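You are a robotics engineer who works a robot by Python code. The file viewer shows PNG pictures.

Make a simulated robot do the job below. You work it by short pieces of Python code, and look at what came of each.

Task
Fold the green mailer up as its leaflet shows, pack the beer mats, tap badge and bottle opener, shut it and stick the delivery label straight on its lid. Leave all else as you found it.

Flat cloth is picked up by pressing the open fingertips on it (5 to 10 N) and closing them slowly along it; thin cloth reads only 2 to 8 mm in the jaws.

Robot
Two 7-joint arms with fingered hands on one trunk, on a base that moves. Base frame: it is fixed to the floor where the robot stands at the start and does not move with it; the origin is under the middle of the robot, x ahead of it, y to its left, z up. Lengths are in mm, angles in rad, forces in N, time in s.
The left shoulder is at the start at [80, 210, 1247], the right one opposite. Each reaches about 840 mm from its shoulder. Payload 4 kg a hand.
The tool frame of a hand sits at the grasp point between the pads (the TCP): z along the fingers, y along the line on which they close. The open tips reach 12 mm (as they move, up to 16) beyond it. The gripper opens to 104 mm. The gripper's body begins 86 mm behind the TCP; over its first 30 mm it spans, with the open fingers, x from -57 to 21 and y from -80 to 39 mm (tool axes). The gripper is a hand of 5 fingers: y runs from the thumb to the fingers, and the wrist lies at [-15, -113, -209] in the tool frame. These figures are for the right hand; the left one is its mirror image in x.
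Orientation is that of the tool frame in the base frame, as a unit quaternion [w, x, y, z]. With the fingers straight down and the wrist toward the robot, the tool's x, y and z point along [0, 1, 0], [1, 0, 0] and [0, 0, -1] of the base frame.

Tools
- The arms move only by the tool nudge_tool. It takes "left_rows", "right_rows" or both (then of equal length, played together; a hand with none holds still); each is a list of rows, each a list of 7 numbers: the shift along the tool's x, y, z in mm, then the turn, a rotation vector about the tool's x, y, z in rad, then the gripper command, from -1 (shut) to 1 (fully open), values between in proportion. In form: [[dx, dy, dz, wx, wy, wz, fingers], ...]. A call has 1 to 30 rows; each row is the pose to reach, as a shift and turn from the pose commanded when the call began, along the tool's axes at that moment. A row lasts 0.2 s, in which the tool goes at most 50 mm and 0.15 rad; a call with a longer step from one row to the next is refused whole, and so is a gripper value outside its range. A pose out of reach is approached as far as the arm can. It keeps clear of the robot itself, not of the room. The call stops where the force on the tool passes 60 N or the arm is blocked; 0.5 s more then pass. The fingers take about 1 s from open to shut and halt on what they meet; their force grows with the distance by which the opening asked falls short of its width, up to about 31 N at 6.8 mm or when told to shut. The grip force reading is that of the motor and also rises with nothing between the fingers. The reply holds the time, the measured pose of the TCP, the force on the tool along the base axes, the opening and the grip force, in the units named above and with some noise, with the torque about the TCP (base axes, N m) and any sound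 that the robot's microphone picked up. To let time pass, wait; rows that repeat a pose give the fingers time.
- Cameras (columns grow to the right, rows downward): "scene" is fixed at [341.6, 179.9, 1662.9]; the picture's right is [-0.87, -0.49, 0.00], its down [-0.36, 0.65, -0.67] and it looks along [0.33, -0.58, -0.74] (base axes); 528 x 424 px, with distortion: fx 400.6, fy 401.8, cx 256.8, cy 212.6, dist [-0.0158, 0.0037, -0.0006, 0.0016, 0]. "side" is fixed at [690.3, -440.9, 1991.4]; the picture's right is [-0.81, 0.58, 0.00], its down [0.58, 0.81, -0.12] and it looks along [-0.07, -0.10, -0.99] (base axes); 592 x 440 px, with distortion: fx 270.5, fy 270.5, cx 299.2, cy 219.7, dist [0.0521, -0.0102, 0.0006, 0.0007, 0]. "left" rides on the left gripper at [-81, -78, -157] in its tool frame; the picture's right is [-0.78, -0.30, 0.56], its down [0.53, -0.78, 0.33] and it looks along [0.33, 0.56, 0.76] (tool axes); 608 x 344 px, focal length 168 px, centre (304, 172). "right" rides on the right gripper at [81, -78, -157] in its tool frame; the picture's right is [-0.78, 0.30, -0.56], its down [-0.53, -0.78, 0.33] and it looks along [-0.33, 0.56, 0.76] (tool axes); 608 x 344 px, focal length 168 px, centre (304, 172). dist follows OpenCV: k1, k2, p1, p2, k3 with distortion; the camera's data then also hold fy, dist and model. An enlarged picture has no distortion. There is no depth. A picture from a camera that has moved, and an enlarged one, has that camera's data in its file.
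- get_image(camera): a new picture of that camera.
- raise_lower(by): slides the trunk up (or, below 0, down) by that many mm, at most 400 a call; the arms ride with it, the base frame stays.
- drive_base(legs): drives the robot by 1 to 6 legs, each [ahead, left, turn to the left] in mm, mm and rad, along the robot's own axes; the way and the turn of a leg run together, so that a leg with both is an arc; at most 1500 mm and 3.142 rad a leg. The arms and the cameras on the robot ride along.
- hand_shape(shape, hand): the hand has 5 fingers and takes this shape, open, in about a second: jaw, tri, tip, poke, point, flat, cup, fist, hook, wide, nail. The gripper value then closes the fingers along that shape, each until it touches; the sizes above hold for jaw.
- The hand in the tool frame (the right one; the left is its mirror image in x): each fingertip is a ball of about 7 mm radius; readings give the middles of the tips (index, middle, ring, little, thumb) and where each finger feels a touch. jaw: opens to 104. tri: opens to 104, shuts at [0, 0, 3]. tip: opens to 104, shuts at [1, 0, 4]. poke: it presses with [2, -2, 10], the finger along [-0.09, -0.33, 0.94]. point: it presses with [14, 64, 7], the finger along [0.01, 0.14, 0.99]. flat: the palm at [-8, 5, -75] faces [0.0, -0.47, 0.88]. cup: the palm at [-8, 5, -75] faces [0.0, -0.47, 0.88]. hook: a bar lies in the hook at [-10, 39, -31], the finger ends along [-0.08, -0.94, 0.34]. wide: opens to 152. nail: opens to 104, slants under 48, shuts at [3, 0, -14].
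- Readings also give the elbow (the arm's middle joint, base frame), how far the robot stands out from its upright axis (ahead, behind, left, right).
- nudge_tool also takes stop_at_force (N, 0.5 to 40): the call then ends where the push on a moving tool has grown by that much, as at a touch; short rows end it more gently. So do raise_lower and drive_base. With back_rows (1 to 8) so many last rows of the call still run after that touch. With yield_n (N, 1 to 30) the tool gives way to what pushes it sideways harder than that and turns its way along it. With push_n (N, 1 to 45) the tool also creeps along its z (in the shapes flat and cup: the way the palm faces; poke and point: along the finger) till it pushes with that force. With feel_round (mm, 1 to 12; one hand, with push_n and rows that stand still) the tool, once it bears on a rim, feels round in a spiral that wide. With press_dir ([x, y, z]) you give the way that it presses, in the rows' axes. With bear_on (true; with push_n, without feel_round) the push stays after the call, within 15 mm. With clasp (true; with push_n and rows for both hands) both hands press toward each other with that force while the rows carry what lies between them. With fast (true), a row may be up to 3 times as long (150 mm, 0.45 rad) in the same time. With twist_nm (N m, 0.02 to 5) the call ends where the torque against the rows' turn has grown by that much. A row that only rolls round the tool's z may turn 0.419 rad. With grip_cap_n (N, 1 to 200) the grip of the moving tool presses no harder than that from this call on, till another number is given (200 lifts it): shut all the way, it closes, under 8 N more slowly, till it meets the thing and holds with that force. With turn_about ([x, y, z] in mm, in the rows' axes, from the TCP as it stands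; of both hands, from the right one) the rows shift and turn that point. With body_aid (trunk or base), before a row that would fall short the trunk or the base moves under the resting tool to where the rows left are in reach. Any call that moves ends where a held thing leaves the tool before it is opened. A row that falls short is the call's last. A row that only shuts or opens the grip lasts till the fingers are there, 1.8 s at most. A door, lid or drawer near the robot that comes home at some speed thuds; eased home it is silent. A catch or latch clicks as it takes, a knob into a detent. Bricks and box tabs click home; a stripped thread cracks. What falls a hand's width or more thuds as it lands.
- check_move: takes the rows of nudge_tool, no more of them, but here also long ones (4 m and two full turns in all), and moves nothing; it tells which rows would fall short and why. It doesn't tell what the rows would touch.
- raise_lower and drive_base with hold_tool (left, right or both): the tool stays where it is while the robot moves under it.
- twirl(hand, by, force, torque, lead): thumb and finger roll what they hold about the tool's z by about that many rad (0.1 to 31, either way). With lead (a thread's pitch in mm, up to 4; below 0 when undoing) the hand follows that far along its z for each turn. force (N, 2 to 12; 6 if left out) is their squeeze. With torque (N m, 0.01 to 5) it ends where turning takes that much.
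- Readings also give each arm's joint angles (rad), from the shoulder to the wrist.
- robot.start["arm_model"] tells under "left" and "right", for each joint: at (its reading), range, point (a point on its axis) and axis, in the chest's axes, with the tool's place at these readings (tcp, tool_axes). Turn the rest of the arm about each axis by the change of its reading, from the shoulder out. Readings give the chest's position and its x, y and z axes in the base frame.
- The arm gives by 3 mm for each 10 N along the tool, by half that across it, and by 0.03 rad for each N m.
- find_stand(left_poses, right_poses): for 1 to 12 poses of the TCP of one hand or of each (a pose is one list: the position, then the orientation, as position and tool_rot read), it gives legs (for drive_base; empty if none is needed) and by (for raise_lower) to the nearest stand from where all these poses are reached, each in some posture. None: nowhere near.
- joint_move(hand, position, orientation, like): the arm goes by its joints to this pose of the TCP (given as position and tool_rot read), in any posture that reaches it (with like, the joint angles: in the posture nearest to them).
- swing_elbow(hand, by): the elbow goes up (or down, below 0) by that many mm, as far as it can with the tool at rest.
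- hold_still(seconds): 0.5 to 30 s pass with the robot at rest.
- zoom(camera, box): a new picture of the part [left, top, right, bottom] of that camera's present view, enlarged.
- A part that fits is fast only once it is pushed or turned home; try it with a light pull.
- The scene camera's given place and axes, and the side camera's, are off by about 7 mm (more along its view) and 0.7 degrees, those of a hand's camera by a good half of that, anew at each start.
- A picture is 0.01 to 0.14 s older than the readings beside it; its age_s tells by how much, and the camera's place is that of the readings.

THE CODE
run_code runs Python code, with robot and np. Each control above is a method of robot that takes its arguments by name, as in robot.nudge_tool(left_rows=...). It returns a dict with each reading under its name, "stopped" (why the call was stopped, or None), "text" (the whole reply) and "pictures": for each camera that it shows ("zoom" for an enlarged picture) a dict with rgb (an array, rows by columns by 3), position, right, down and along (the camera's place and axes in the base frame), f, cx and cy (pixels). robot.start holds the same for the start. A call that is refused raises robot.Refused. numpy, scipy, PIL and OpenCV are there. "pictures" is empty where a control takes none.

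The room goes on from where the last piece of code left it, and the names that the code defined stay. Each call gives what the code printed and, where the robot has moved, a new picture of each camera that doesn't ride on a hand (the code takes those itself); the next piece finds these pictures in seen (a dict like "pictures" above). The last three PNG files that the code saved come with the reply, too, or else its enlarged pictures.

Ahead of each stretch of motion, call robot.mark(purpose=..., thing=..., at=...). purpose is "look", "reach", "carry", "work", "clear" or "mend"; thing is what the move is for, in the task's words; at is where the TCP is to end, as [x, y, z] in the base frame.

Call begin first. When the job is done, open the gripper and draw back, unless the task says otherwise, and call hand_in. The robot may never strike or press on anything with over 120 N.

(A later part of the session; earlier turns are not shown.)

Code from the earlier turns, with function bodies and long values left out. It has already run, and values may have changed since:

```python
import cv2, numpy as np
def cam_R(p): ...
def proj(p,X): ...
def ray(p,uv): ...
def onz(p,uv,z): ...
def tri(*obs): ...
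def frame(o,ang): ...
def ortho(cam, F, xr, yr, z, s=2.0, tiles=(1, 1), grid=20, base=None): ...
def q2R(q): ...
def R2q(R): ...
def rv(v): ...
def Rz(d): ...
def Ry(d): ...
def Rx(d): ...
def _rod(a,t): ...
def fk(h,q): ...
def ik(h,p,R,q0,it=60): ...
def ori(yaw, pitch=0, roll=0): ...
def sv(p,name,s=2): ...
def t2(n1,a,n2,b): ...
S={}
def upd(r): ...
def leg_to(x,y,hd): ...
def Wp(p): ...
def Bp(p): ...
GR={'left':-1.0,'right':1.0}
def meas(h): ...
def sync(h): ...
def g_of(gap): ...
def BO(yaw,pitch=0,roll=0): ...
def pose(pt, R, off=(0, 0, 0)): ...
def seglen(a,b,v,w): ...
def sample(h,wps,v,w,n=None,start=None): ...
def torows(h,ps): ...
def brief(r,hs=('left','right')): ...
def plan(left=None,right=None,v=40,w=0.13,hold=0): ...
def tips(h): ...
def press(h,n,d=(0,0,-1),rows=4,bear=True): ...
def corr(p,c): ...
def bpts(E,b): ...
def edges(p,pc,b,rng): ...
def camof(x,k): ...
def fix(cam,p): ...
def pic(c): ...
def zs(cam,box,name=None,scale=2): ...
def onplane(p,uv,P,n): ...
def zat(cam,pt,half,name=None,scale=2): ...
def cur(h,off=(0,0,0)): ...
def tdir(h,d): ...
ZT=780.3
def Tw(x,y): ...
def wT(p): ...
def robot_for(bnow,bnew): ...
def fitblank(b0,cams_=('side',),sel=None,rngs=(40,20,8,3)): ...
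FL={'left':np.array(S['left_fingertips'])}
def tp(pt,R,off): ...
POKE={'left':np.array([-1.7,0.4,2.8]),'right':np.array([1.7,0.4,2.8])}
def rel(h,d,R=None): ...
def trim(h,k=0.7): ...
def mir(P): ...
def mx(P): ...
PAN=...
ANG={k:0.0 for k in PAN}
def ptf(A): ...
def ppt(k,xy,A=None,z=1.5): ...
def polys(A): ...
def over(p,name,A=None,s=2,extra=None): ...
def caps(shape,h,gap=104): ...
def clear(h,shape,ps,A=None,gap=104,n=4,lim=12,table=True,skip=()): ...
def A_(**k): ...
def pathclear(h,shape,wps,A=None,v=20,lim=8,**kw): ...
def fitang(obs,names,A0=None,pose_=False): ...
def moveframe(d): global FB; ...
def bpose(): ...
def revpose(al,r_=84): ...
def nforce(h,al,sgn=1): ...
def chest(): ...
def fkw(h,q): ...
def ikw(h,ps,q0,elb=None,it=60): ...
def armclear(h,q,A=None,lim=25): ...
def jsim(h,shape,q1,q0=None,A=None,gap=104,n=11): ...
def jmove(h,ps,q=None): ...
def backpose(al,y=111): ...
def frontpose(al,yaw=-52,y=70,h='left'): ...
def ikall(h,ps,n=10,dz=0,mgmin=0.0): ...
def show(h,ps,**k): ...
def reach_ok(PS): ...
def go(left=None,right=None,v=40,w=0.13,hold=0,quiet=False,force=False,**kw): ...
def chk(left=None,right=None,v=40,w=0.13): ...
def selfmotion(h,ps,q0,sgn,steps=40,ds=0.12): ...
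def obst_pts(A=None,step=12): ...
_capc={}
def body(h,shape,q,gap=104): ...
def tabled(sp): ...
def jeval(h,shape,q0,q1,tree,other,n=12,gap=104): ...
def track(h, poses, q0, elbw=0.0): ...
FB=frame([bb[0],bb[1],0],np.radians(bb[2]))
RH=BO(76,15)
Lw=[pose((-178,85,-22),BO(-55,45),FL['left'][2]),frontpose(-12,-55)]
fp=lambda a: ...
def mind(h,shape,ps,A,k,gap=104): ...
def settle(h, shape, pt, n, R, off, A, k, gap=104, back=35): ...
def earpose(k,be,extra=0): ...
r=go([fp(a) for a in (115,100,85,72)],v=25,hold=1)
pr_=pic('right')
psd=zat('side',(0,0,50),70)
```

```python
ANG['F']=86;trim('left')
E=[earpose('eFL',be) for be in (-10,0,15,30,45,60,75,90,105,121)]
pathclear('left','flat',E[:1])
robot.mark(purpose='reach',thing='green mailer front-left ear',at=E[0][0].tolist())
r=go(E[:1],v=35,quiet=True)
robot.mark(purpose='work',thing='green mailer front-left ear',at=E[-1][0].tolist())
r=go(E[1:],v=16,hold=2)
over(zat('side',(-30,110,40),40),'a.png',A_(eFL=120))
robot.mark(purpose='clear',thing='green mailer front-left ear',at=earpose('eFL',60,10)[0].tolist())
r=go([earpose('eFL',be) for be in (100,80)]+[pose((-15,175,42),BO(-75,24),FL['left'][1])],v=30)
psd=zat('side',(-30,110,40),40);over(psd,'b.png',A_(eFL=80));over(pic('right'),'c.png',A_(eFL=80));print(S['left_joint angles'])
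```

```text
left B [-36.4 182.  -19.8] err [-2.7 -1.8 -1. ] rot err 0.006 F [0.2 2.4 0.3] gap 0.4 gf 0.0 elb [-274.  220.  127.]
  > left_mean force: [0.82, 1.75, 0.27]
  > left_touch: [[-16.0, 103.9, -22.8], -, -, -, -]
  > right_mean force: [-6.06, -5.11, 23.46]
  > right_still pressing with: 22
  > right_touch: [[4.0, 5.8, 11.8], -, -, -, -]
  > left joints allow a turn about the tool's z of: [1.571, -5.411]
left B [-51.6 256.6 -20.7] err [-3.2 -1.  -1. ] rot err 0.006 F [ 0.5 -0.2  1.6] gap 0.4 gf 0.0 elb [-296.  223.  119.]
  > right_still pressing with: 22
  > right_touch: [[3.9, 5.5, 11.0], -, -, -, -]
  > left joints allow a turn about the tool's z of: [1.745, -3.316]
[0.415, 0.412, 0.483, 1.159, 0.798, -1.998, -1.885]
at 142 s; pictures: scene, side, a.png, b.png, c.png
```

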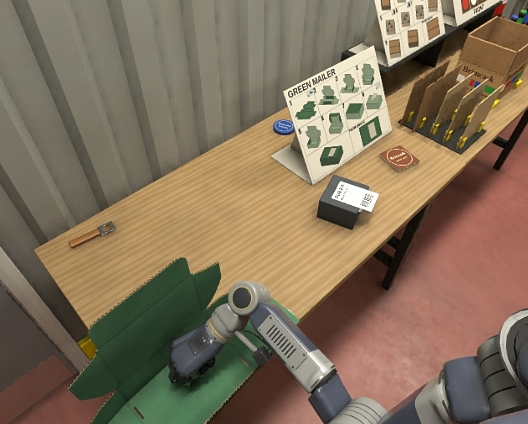

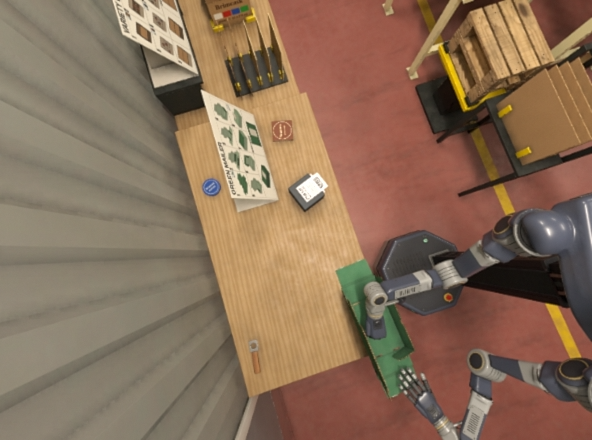

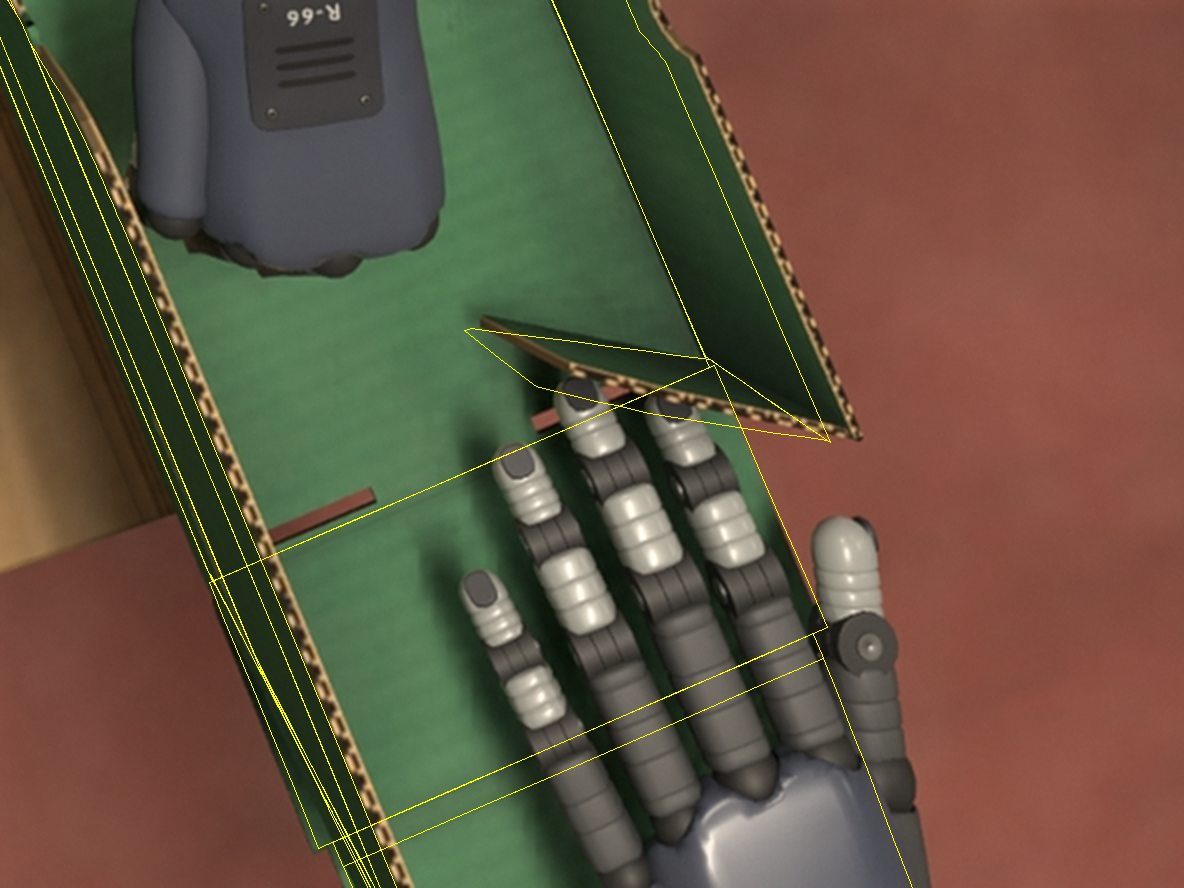

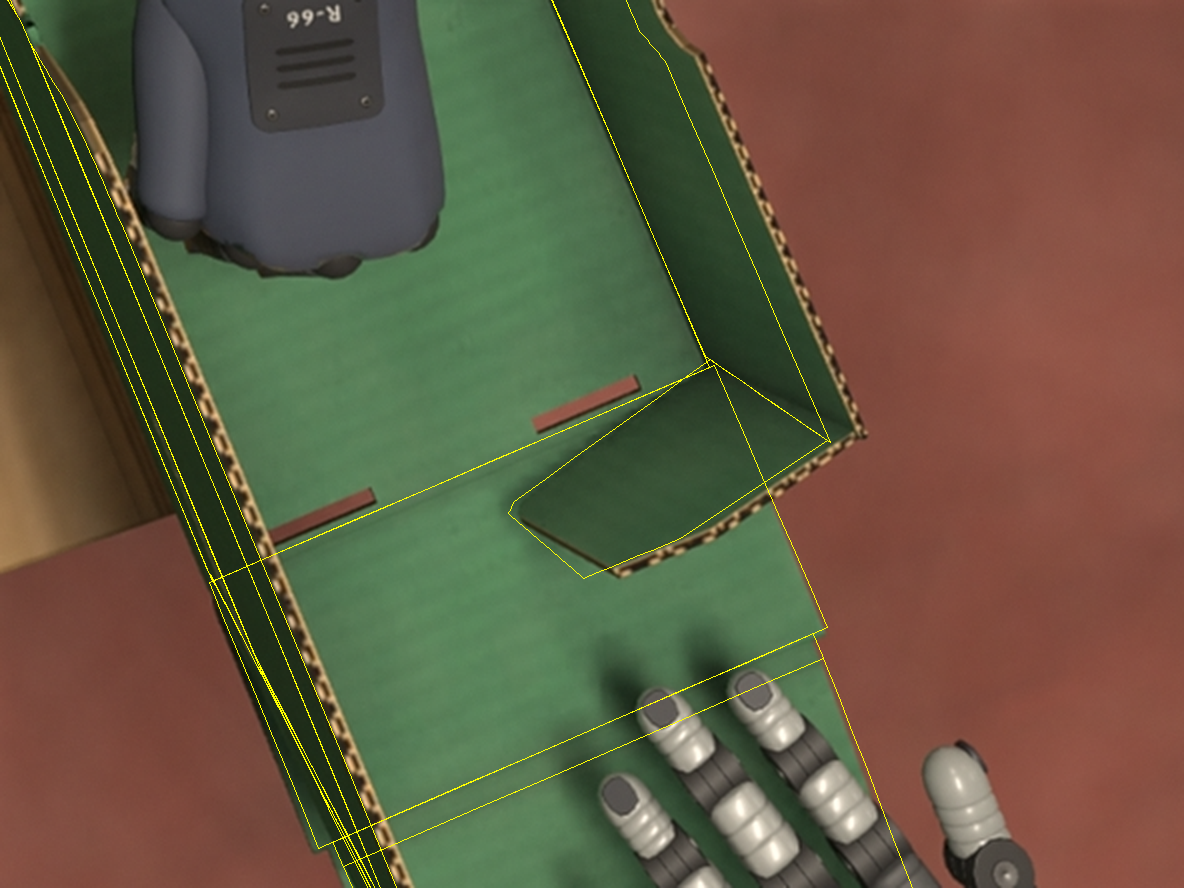

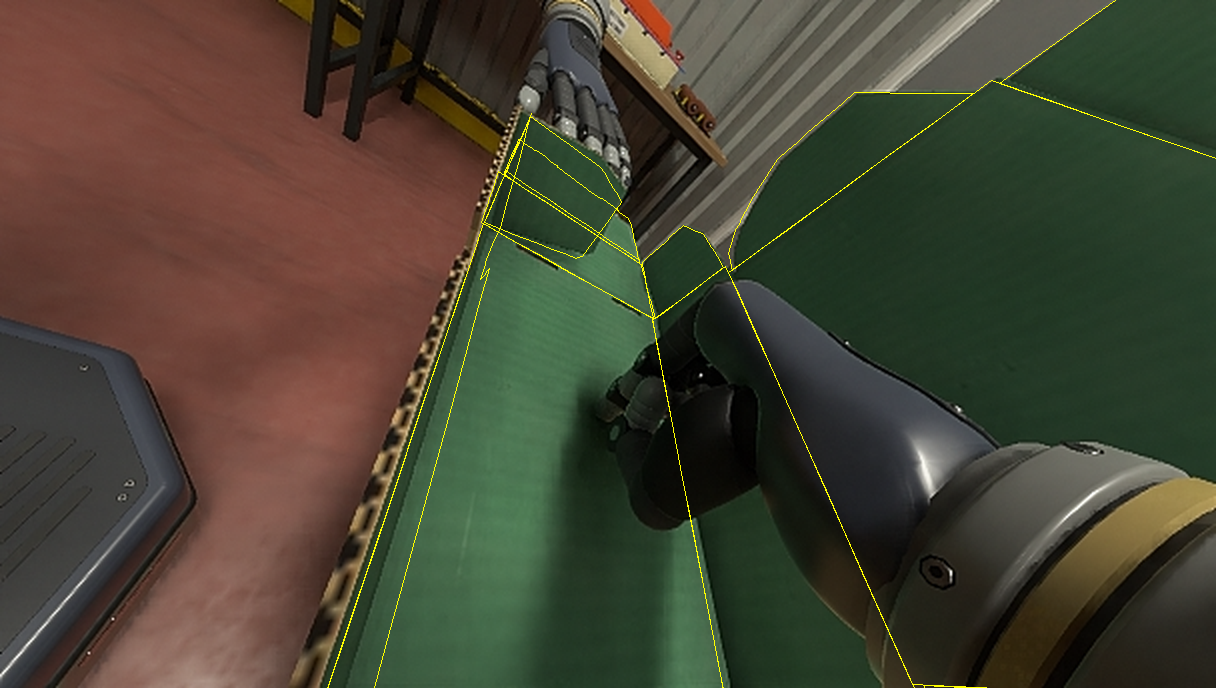

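```python
ANG.update(F=80,eFL=77)
def earpose(k,be,extra=0):
    sy=1 if k[2]=='L' else -1;h='left' if sy>0 else 'right';sx=1 if k[1]=='F' else -1
    A=A_(**{k:max(be,0)});b_=np.radians(max(be,0));n=np.array([-sx*np.cos(b_),sy*np.sin(b_),0])
    if sx>0: yaw=np.interp(be,[0,60,120],[-38,-68,-100]);r_=np.interp(be,[0,80,120],[40,44,62]);off=FL[h][1]
    else: yaw=np.interp(be,[0,60,120],[-68,-70,-62]);r_=np.interp(be,[0,50,85,120],[60,58,58,76]);off=FL[h][0]
    pt=ppt(k,(-sx*(76.5+np.interp(be,[0,80],[34,26])),sy*(115.3+r_)),A);R=BO(sy*yaw,22)
    p,R=settle(h,'flat',pt,n,R,off,A,k)
    return p+FB[1]@n*(extra-min(be,0)),R
trim('left')
E=[earpose('eBL',be) for be in (-8,5,15,30,45,60,75,90,105,121)]
for be,ps in zip((0,5,15,30,45,60,75,90,105,121),E): print(be,Bp(ps[0]+ps[1]@FL['left'][1]).round(0),clear('left','flat',ps,A_(eBL=be),lim=15))
Lw=[pose((10,210,42),BO(-68,22),FL['left'][0]),pose((108,208,40),BO(-66,22),FL['left'][0]),E[0]]
pathclear('left','flat',Lw)
chk(Lw+E[1:],v=25)
```

```text
0 [127. 174.  35.] eBL:8(idx1)
5 [112. 174.  34.] eBL:0(idx1)
15 [ 99. 173.  34.] eBL:0(idx1)
30 [ 82. 168.  33.] eBL:0(idx2)
45 [ 68. 160.  32.] eBL:0(idx2)
60 [ 57. 149.  31.] eBL:0(idx2)
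75 [ 49. 137.  30.] eBL:0(idx2)
90 [ 43. 124.  30.] eBL:0(mid2)
105 [ 33. 112.  30.] eBL:0(mid2) eFL:4(idx1)
121 [27. 95. 30.] eFL:-9(idx0) eBL:0(mid2)
OK
at 142 s; pictures: scene, side
```

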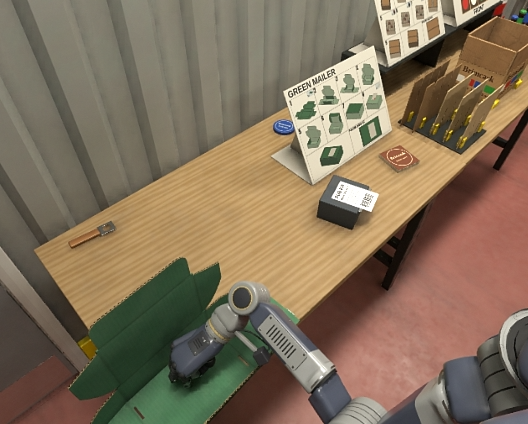

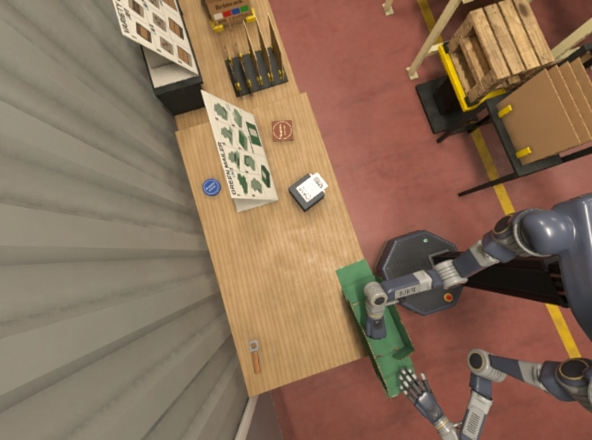

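```python
def earpose(k,be,extra=0):
    sy=1 if k[2]=='L' else -1;h='left' if sy>0 else 'right';sx=1 if k[1]=='F' else -1
    A=A_(**{k:max(be,0)});b_=np.radians(max(be,0));n=np.array([-sx*np.cos(b_),sy*np.sin(b_),0])
    if sx>0: yaw=np.interp(be,[0,60,120],[-38,-68,-100]);r_=np.interp(be,[0,80,120],[40,44,62]);off=FL[h][1]
    else: yaw=np.interp(be,[0,60,120],[-68,-72,-72]);r_=np.interp(be,[0,50,85,120],[60,56,54,68]);off=FL[h][0]
    pt=ppt(k,(-sx*(76.5+np.interp(be,[0,80],[34,26])),sy*(115.3+r_)),A);R=BO(sy*yaw,22)
    p,R=settle(h,'flat',pt,n,R,off,A,k)
    return p+FB[1]@n*(extra-min(be,0)),R
E=[earpose('eBL',be) for be in (-8,5,15,30,45,60,75,90,105,119)]
print(clear('left','flat',E[-1],A_(eBL=119),lim=15))
robot.mark(purpose='reach',thing='green mailer back-left ear',at=E[0][0].tolist())
r=go([pose((10,210,42),BO(-68,22),FL['left'][0]),pose((108,208,40),BO(-66,22),FL['left'][0]),E[0]],v=35)
robot.mark(purpose='work',thing='green mailer back-left ear',at=E[-1][0].tolist())
r=go(E[1:],v=16,hold=2)
over(zat('side',(30,110,40),40),'a.png',A_(eBL=120))
robot.mark(purpose='clear',thing='green mailer back-left ear',at=pose((20,200,45),BO(-72,22),FL['left'][0])[0].tolist())
r=go([earpose('eBL',be) for be in (100,80)]+[pose((20,175,40),BO(-72,22),FL['left'][0])],v=30)
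psd=zat('side',(10,110,40),45);over(psd,'b.png',A_(eBL=80));over(pic('right'),'c.png',A_(eBL=80));print(S['left_joint angles'])
```

```text
eFL:0(th2) eBL:0(mid2)
left B [ 82.7 253.3 -21.2] err [ 0.1 -0.1  2.8] rot err 0.004 F [0.3 0.6 0.3] gap 0.4 gf 0.1 elb [-210.  257.  169.]
  > right_still pressing with: 22
  > right_touch: [[3.9, 6.4, 11.0], -, -, -, -]
  > left joints allow a turn about the tool's z of: [0.524, -4.014]
left B [ -6.5 182.5 -28. ] err [-0.5 -0.1  0.8] rot err 0.007 F [-0.3  0.5 -0.4] gap 95.7 gf 0.1 elb [-305.  201.  114.]
  > left_mean force: [0.15, 0.89, 0.1]
  > left_touch: [-, [13.6, 114.4, -19.7], -, -, -]
  > right_mean force: [-5.47, -5.53, 21.2]
  > right_still pressing with: 22
  > right_touch: [[4.7, 6.1, 11.4], -, -, -, -]
  > left joints allow a turn about the tool's z of: [1.92, -5.061]
left B [  7.6 251.4 -19.1] err [ 1.1 -2.9  0. ] rot err 0.005 F [ 0.1  0.4 -0.3] gap 95.7 gf 0.1 elb [-266.  235.  131.]
  > right_still pressing with: 22
  > right_touch: [[4.2, 7.1, 11.3], -, -, -, -]
  > left joints allow a turn about the tool's z of: [1.571, -5.061]
[0.384, 0.531, 0.449, 1.021, 0.757, -1.861, -1.833]
at 147 s; pictures: scene, side, a.png, b.png, c.png
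```

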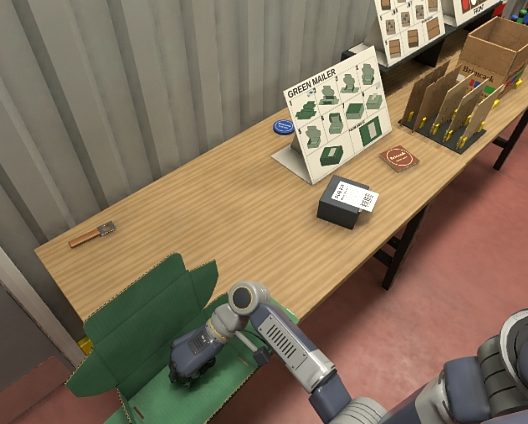

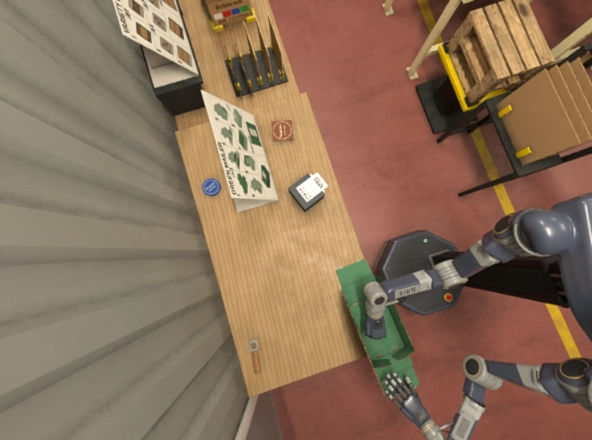

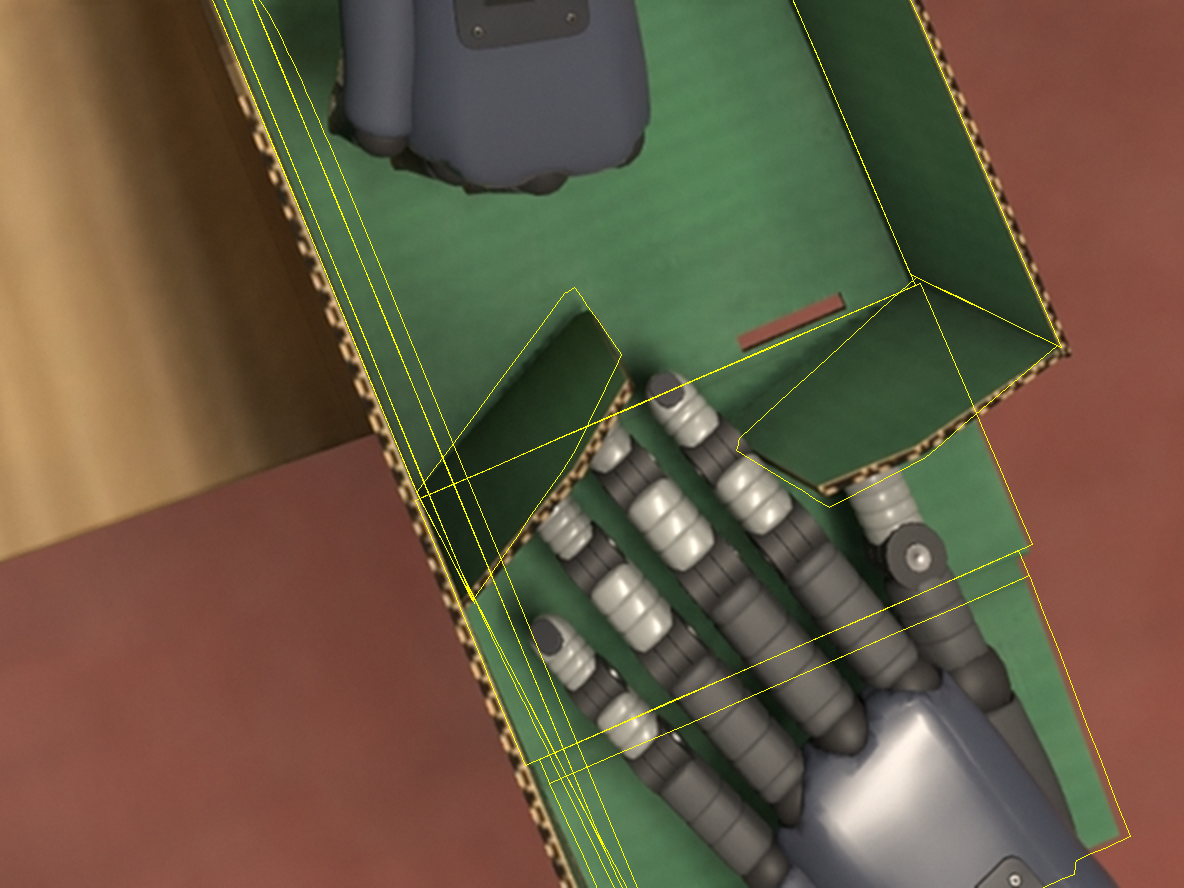

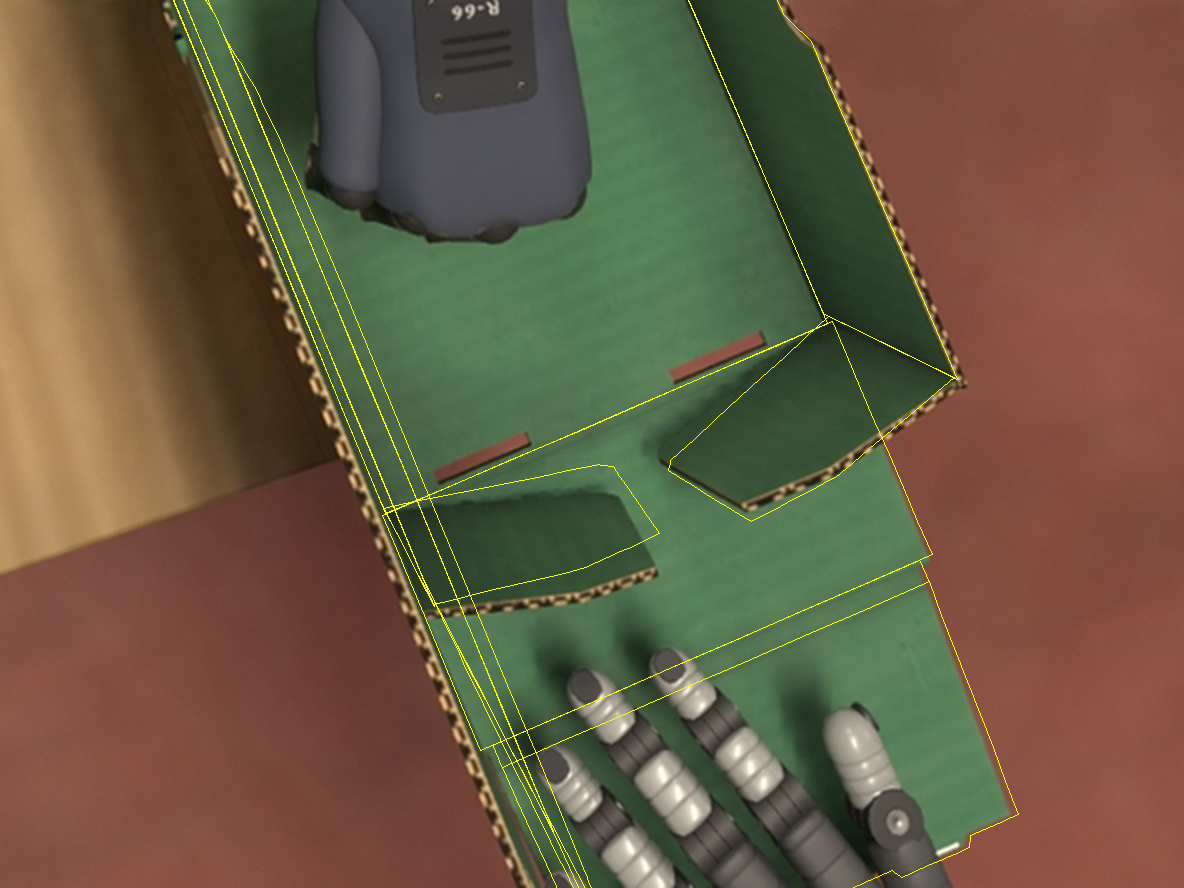

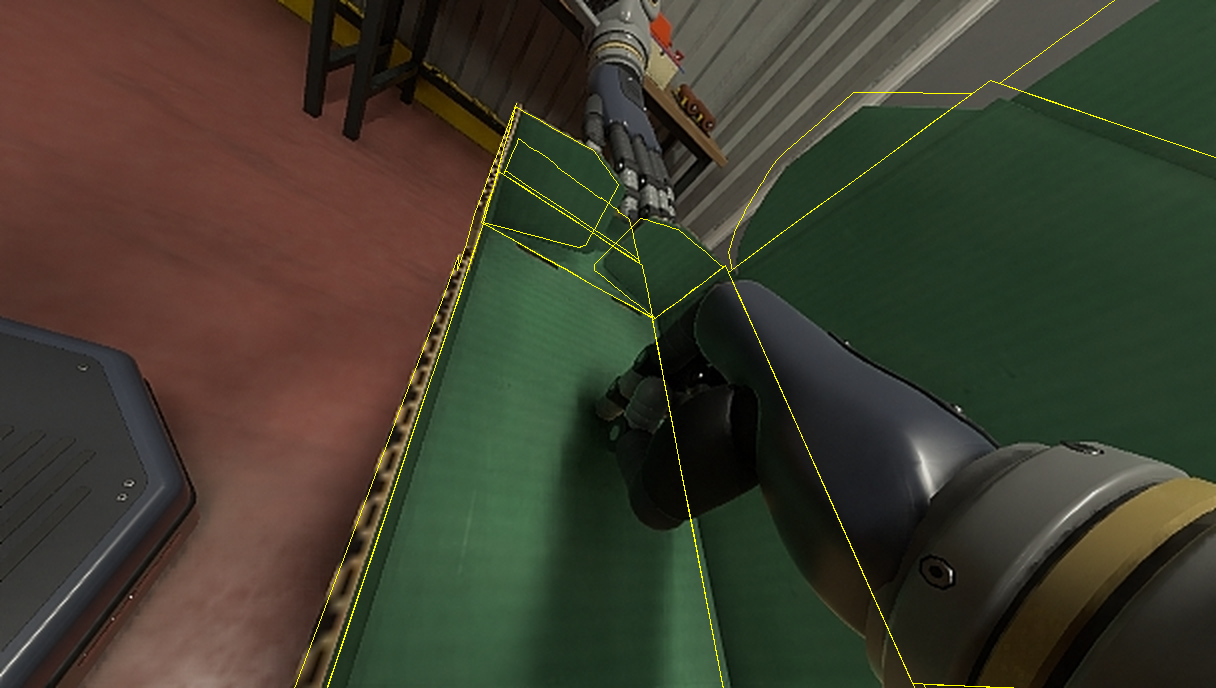

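```python
ANG.update(B=84,eBL=72,eFL=78);trim('left')
RLh=BO(-72,-25)
Lw=[pose((15,170,95),BO(-72,5),FL['left'][1]),pose((10,90,110),BO(-72,-15),FL['left'][1]),pose((8,25,40),RLh,FL['left'][1]),pose((8,22,20),RLh,FL['left'][1])]
pathclear('left','flat',Lw,lim=12)
EF=[earpose('eFR',be) for be in (-25,-8,0,15,30,45,60,75,90,105,121)]
EB=[earpose('eBR',be) for be in (-8,0,15,30,45,60,75,90,105,121)]
Rw=[rel('right',(0,0,25)),pose((0,-20,100),BO(72,15),POKE['right']),pose((-130,-150,100),BO(55,18),POKE['right']),(EF[0][0]+[0,0,50],EF[0][1]),EF[0]]
pathclear('right','poke',Rw,lim=12,skip=('base',))
chk(right=Rw,v=35);chk(right=Rw+EF[1:],v=35)
mid=[earpose('eFR',85),pose((-15,-175,42),BO(75,24),FL['right'][1]),pose((10,-210,42),BO(68,22),FL['right'][0]),pose((108,-208,40),BO(66,22),FL['right'][0])]
chk(right=Rw+EF[1:]+mid+EB,v=35)
chk(Lw)
```

```text
14 [-35. 118.  46.] base:10(mid2)
OK
OK
OK
OK
at 147 s; pictures: scene, side
```

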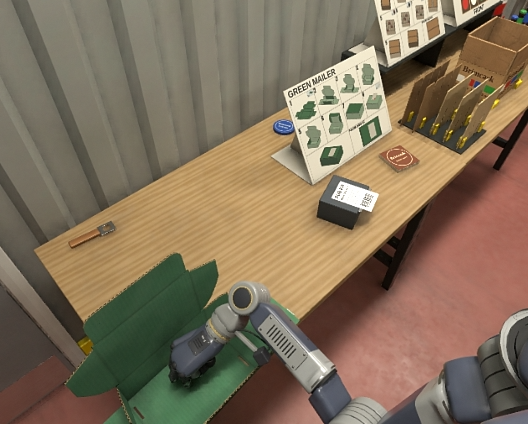

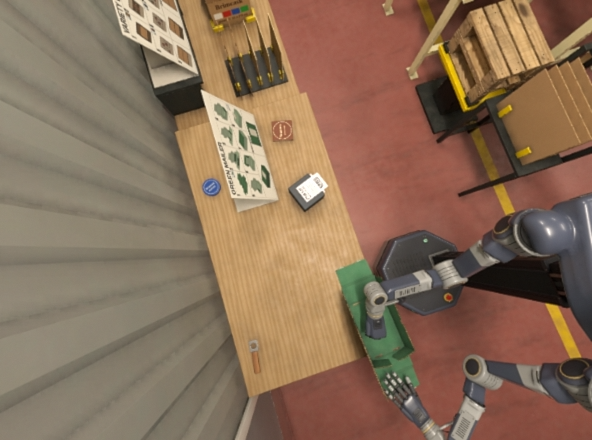

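```python
robot.mark(purpose='reach',thing='green mailer front-right ear',at=EF[0][0].tolist())
r=go(Lw,Rw,v=40);trim('left',1);trim('right',1)
r=upd(robot.hand_shape(shape='flat',hand='right'));GR['right']=1.0
r=go(left=[pose((8,22,2),RLh,FL['left'][1])],v=5,stop_at_force=2.5)
r=press('left',14,rows=5);print(tips('left'),S['right_fingertips'],S['right_joint angles'])
bb=fitblank(bpose(),('side',),sel=lambda q:abs(q[0])<75,rngs=(10,5,3));print(bpose())
psd=zat('side',(0,0,40),70);over(psd,'b.png');over(pic('left'),'a.png')
```

```text
left B [-33.5 120.8  48. ] err [1.2 2.7 1.7] rot err 0.006 F [ 0.7 -0.   0.1] gap 95.7 gf 0.1 elb [-254.  287.  146.]
right B [-200.1 -202.5  -28.7] err [-0.1 -0.  -5.3] rot err 0.006 F [-0.1 -0.8 -0.3] gap 0.0 gf 0.2 elb [-627. -271.  182.]
  > left joints allow a turn about the tool's z of: [2.443, -4.014]
  > right joints allow a turn about the tool's z of: [0.873, -2.967]
left B [-34.4 120.   35.5] err [0.3 1.9 7.2] rot err 0.009 F [-0.3  0.3  2. ] gap 95.7 gf 0.0 elb [-260.  287.  144.]
  > left_touch: [-, [11.6, 109.2, -13.7], -, -, -]
  > left joints allow a turn about the tool's z of: [2.443, -4.014]
  > stopped in row 4 (left hand): the force on the tool changed by as much as was asked; the commanded pose now lies on the row's line, as far along as the tool got
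STOPPED stopped in row 4 (left hand): the force on the tool changed by as much as was asked; the commanded pose now lies on the row's line, as far along as the tool got
left B [-33.6 118.9  29.6] err [ 0.8 -1.2 -5.4] rot err 0.038 F [-3.   2.6  9.1] gap 95.7 gf 0.1 elb [-267.  284.  142.]
  > left_mean force: [-0.35, 2.51, 9.01]
  > left_still pressing with: 14
  > left_touch: [-, [9.9, 108.3, -16.0], -, -, -]
  > right_mean force: [0.12, 0.05, -0.08]
  > left joints allow a turn about the tool's z of: [2.443, -1.92]
[[-14.55  21.58  15.28]
 [  9.37  21.53   6.15]
 [ 28.62  34.74  13.84]
 [ 44.92  55.47  34.27]
 [-50.17  38.64  49.35]] [[10.5, 93.6, -20.8], [-10.7, 105.7, -19.0], [-32.7, 97.3, -24.2], [-55.3, 73.7, -34.3], [39.7, 57.3, -47.0]] [-0.368, -0.714, 0.529, 1.929, 1.433, -0.838, -1.449]
fit [606.28  -6.08 -13.77   1.01] [34] 0.25
[603.48  -7.71 -13.35   1.01]
at 155 s; pictures: scene, side, b.png, a.png
```

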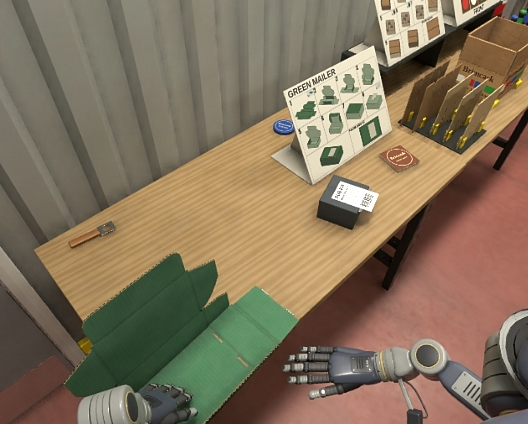

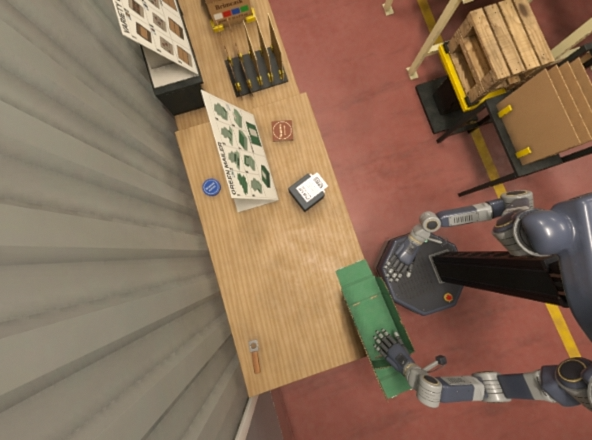

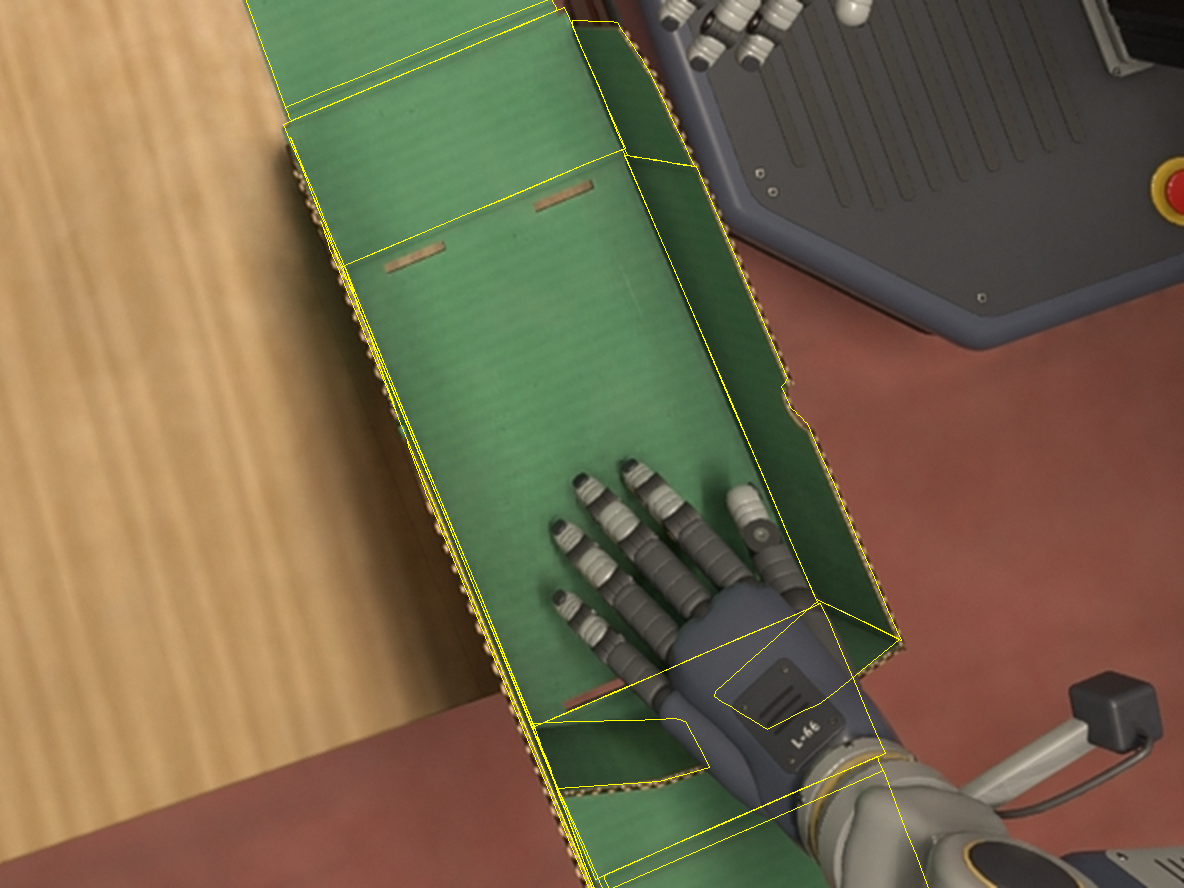

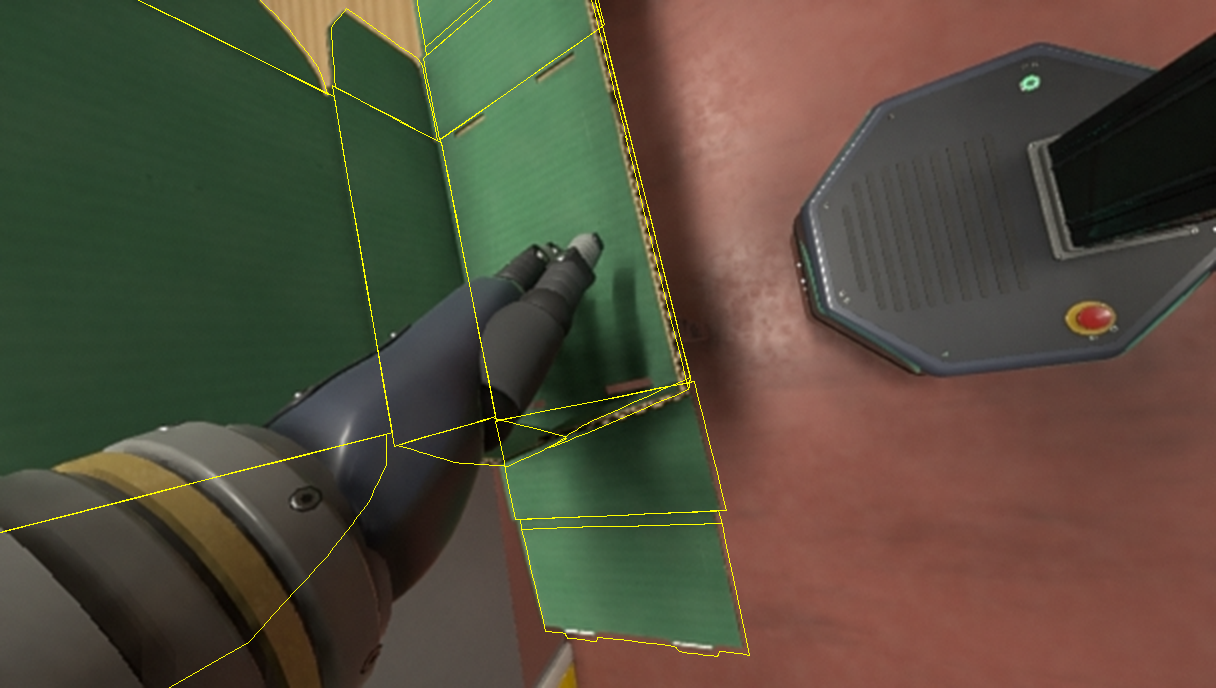

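```python
trim('right',1)
robot.mark(purpose='work',thing='green mailer front-right ear',at=EF[-1][0].tolist())
r=go(right=EF[1:],v=16,hold=2)
over(zat('side',(-30,-110,40),40),'a.png',A_(eFR=120))
robot.mark(purpose='reach',thing='green mailer back-right ear',at=EB[0][0].tolist())
mid=[earpose('eFR',100),earpose('eFR',80),pose((-12,-175,42),BO(75,22),FL['right'][1]),pose((15,-210,42),BO(68,22),FL['right'][0]),pose((108,-208,40),BO(66,22),FL['right'][0])]
r=go(right=mid+EB[:1],v=32)
psd=zat('side',(0,-110,40),45);over(psd,'b.png',A_(eFR=78));over(pic('left'),'c.png',A_(eFR=78));print(S['right_joint angles'])
```

```text
right B [ -18.3 -180.9  -20.9] err [0.6 1.2 1.2] rot err 0.007 F [-0.8 -0.7 -0.1] gap 0.0 gf 0.1 elb [-237. -214.  162.]
  > left_mean force: [-1.13, 4.0, 13.71]
  > left_still pressing with: 14
  > left_touch: [-, [9.3, 110.1, -18.3], -, -, -]
  > right_mean force: [0.32, -1.12, -0.67]
  > right_touch: [-, [-7.3, 114.9, -20.6], -, -, -]
  > right joints allow a turn about the tool's z of: [5.061, -1.222]
right B [  84.9 -254.8  -23.7] err [ 0.1 -1.4  0.4] rot err 0.007 F [ 0.9  0.5 -0.4] gap 0.0 gf 0.1 elb [-211. -253.  190.]
  > left_still pressing with: 14
  > left_touch: [-, [9.4, 108.3, -17.7], -, -, -]
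  > right joints allow a turn about the tool's z of: [3.665, -0.349]
[0.164, 0.855, 0.717, 0.555, 0.459, -1.607, -1.908]
at 161 s; pictures: scene, side, a.png, b.png, c.png
```

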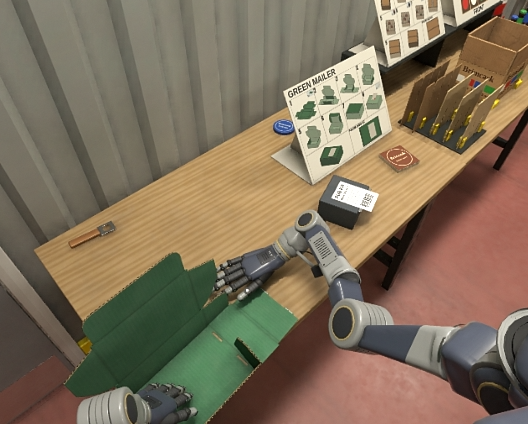

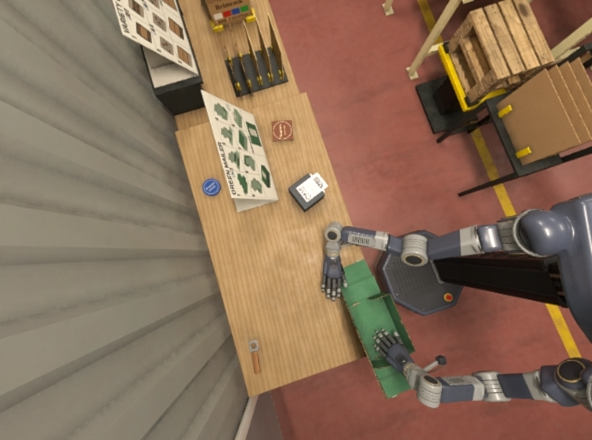

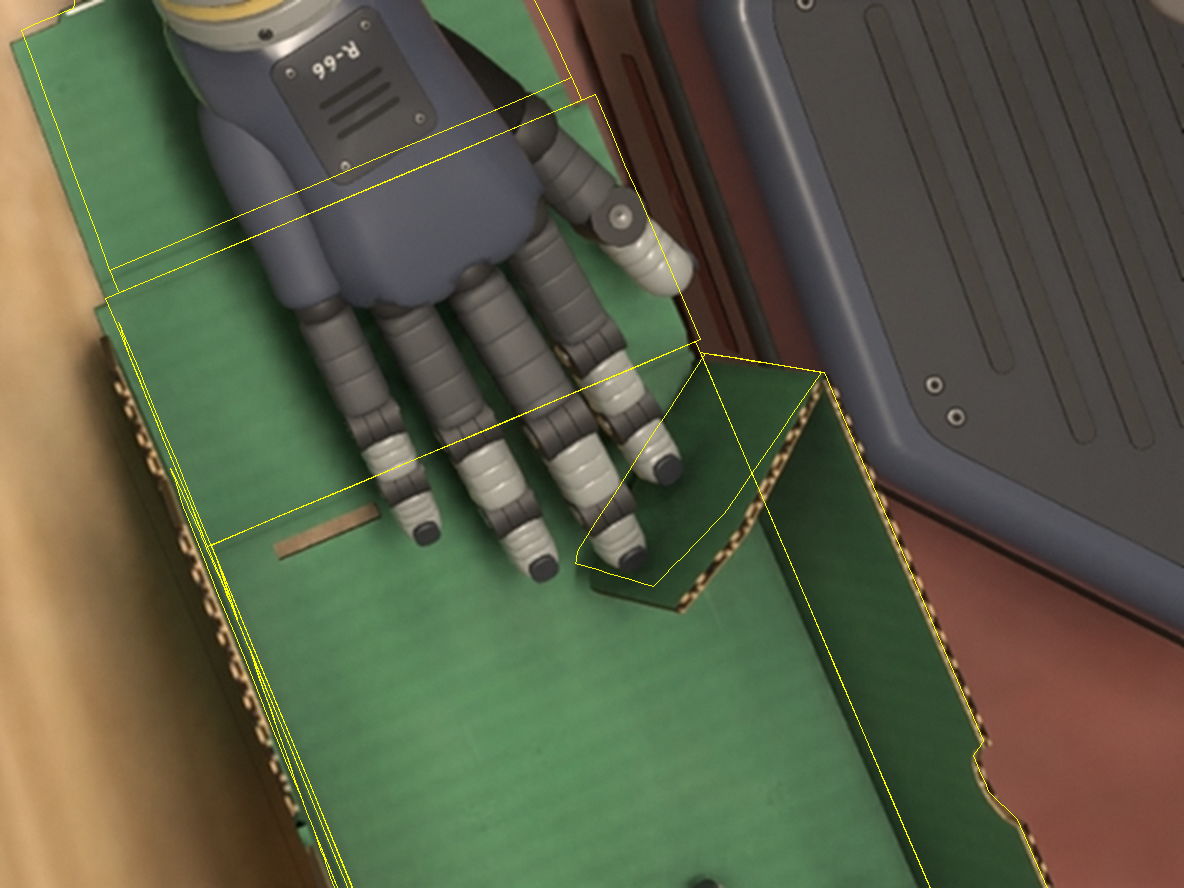

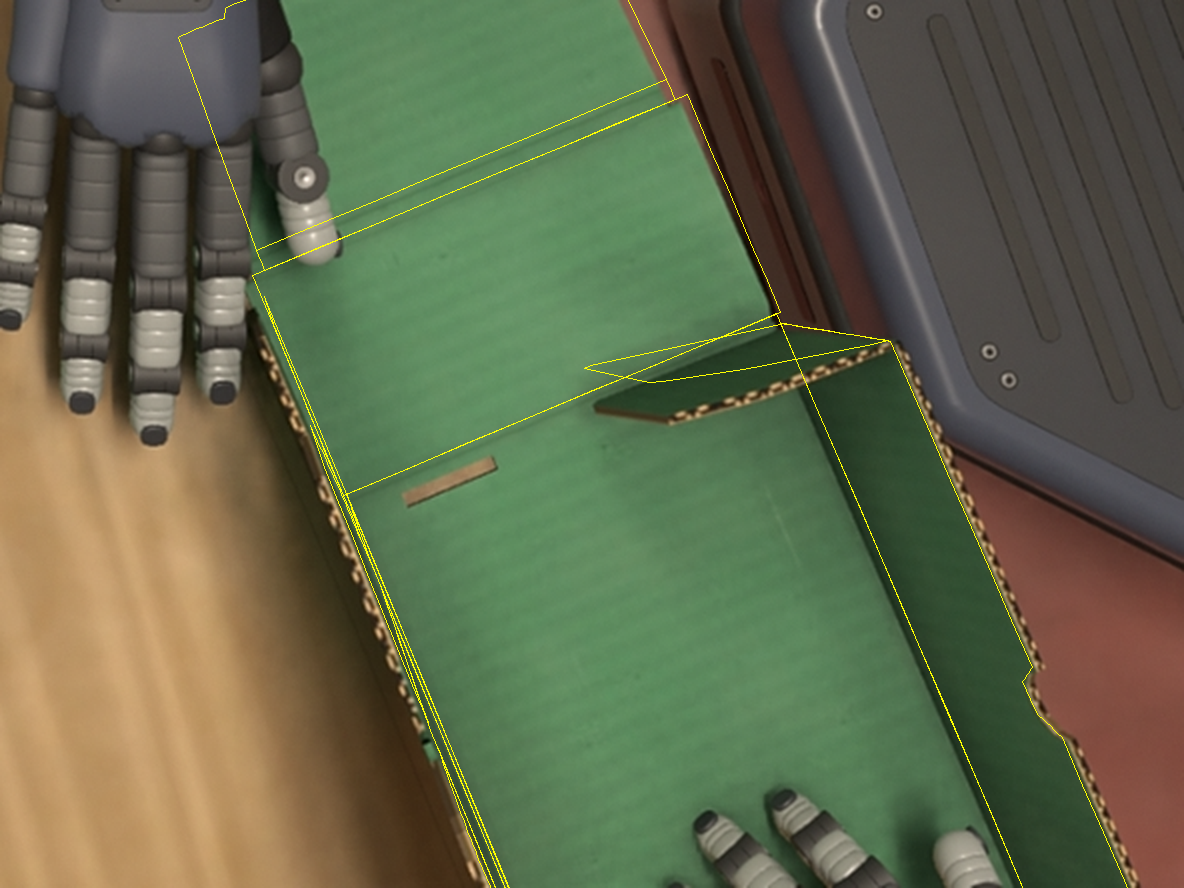

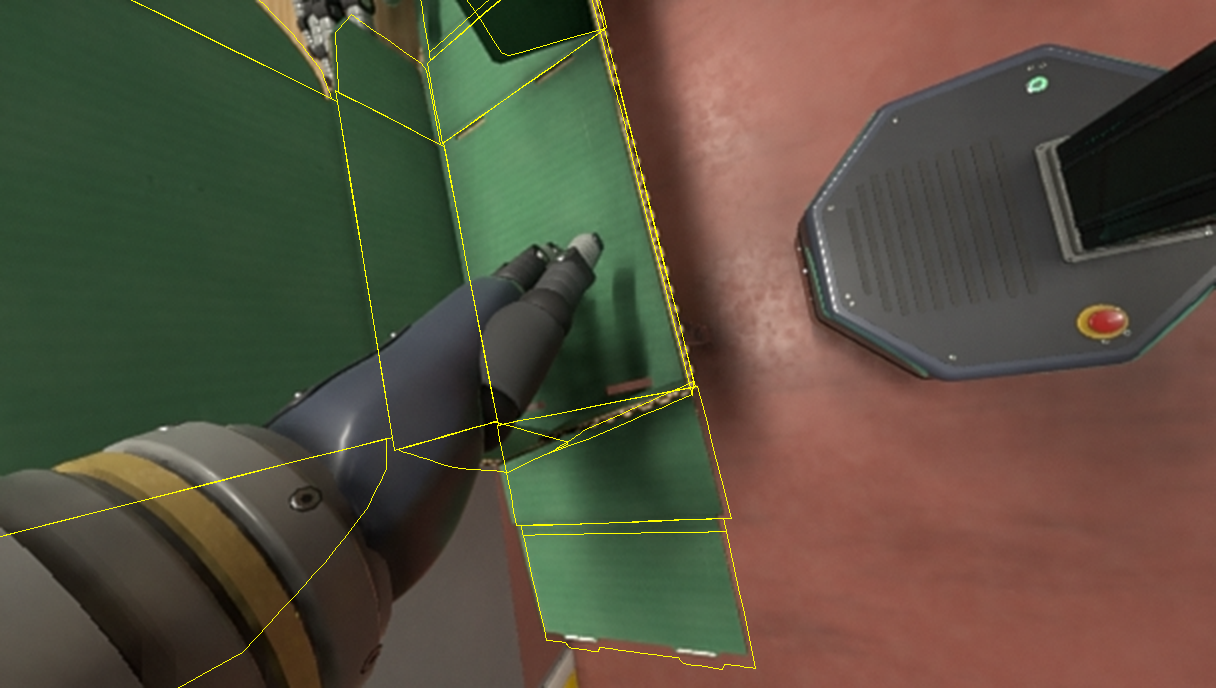

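```python
A,d=fitang([(psd,'oR',(77.8,-194),(243,282)),(psd,'oR',(-77.8,-194),(680,103)),(psd,'base',(56.3,-113.7),(402,493)),(psd,'base',(25,-113.7),(492,456)),(psd,'F',(-151.4,-115.3),(897,345)),(psd,'eFR',(-133.5,-187.6),(670,422)),(psd,'F',(-151.4,-11),(1038,667))],['F','eFR'],A_(eFR=87),True)
moveframe(d);ANG.update(F=A['F'],eFR=A['eFR'],B=83);trim('right')
EB=[earpose('eBR',be) for be in (0,15,30,45,60,75,90,105,117)]
print(clear('right','flat',EB[-1],A_(eBR=117),lim=15))
robot.mark(purpose='work',thing='green mailer back-right ear',at=EB[-1][0].tolist())
r=go(right=EB,v=16,hold=2)
over(zat('side',(30,-110,40),40),'a.png',A_(eBR=117))
robot.mark(purpose='clear',thing='green mailer back-right ear',at=pose((10,-175,42),BO(70,22),FL['right'][0])[0].tolist())
r=go(right=[earpose('eBR',100),earpose('eBR',80),pose((10,-175,42),BO(70,22),FL['right'][0])],v=30)
psd=zat('side',(0,-110,40),45);over(psd,'b.png',A_(eBR=76));psc=zs('scene',[170,270,310,400]);over(psc,'c.png',A_(eBR=76))
```

```text
{'F': np.float64(75.8), 'eFR': np.float64(86.4)} [ 3.5  1.5 -0. ] res mm [ 0.6  0.5 -0.2 -0.1  0.  -0.2 -0.5 -0.2  0.  -0.6 -0.1  0.   0.1  0.7]
eBR:0(mid2) eFR:10(idx1)
right B [  -2.4 -184.1  -26.3] err [ 0.9  0.8 -1.5] rot err 0.010 F [-0.1 -1.8 -0.3] gap 96.1 gf 0.1 elb [-292. -192.  132.]
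  > left_mean force: [-0.22, 0.94, 14.38]
  > left_still pressing with: 14
  > left_touch: [-, [9.8, 107.6, -15.8], -, -, -]
  > right_mean force: [-0.33, -1.07, 0.16]
  > right_touch: [-, [-14.7, 113.5, -19.4], -, -, -]
  > right joints allow a turn about the tool's z of: [4.887, -1.745]
right B [  -5.8 -251.5  -17.5] err [ 0.5  2.3 -0.4] rot err 0.004 F [-0.4  0.   1.1] gap 96.1 gf 0.0 elb [-272. -217.  142.]
  > left_still pressing with: 14
  > left_touch: [-, [10.0, 108.8, -16.1], -, -, -]
  > right joints allow a turn about the tool's z of: [4.887, -1.571]
at 165 s; pictures: scene, side, a.png, b.png, c.png
```

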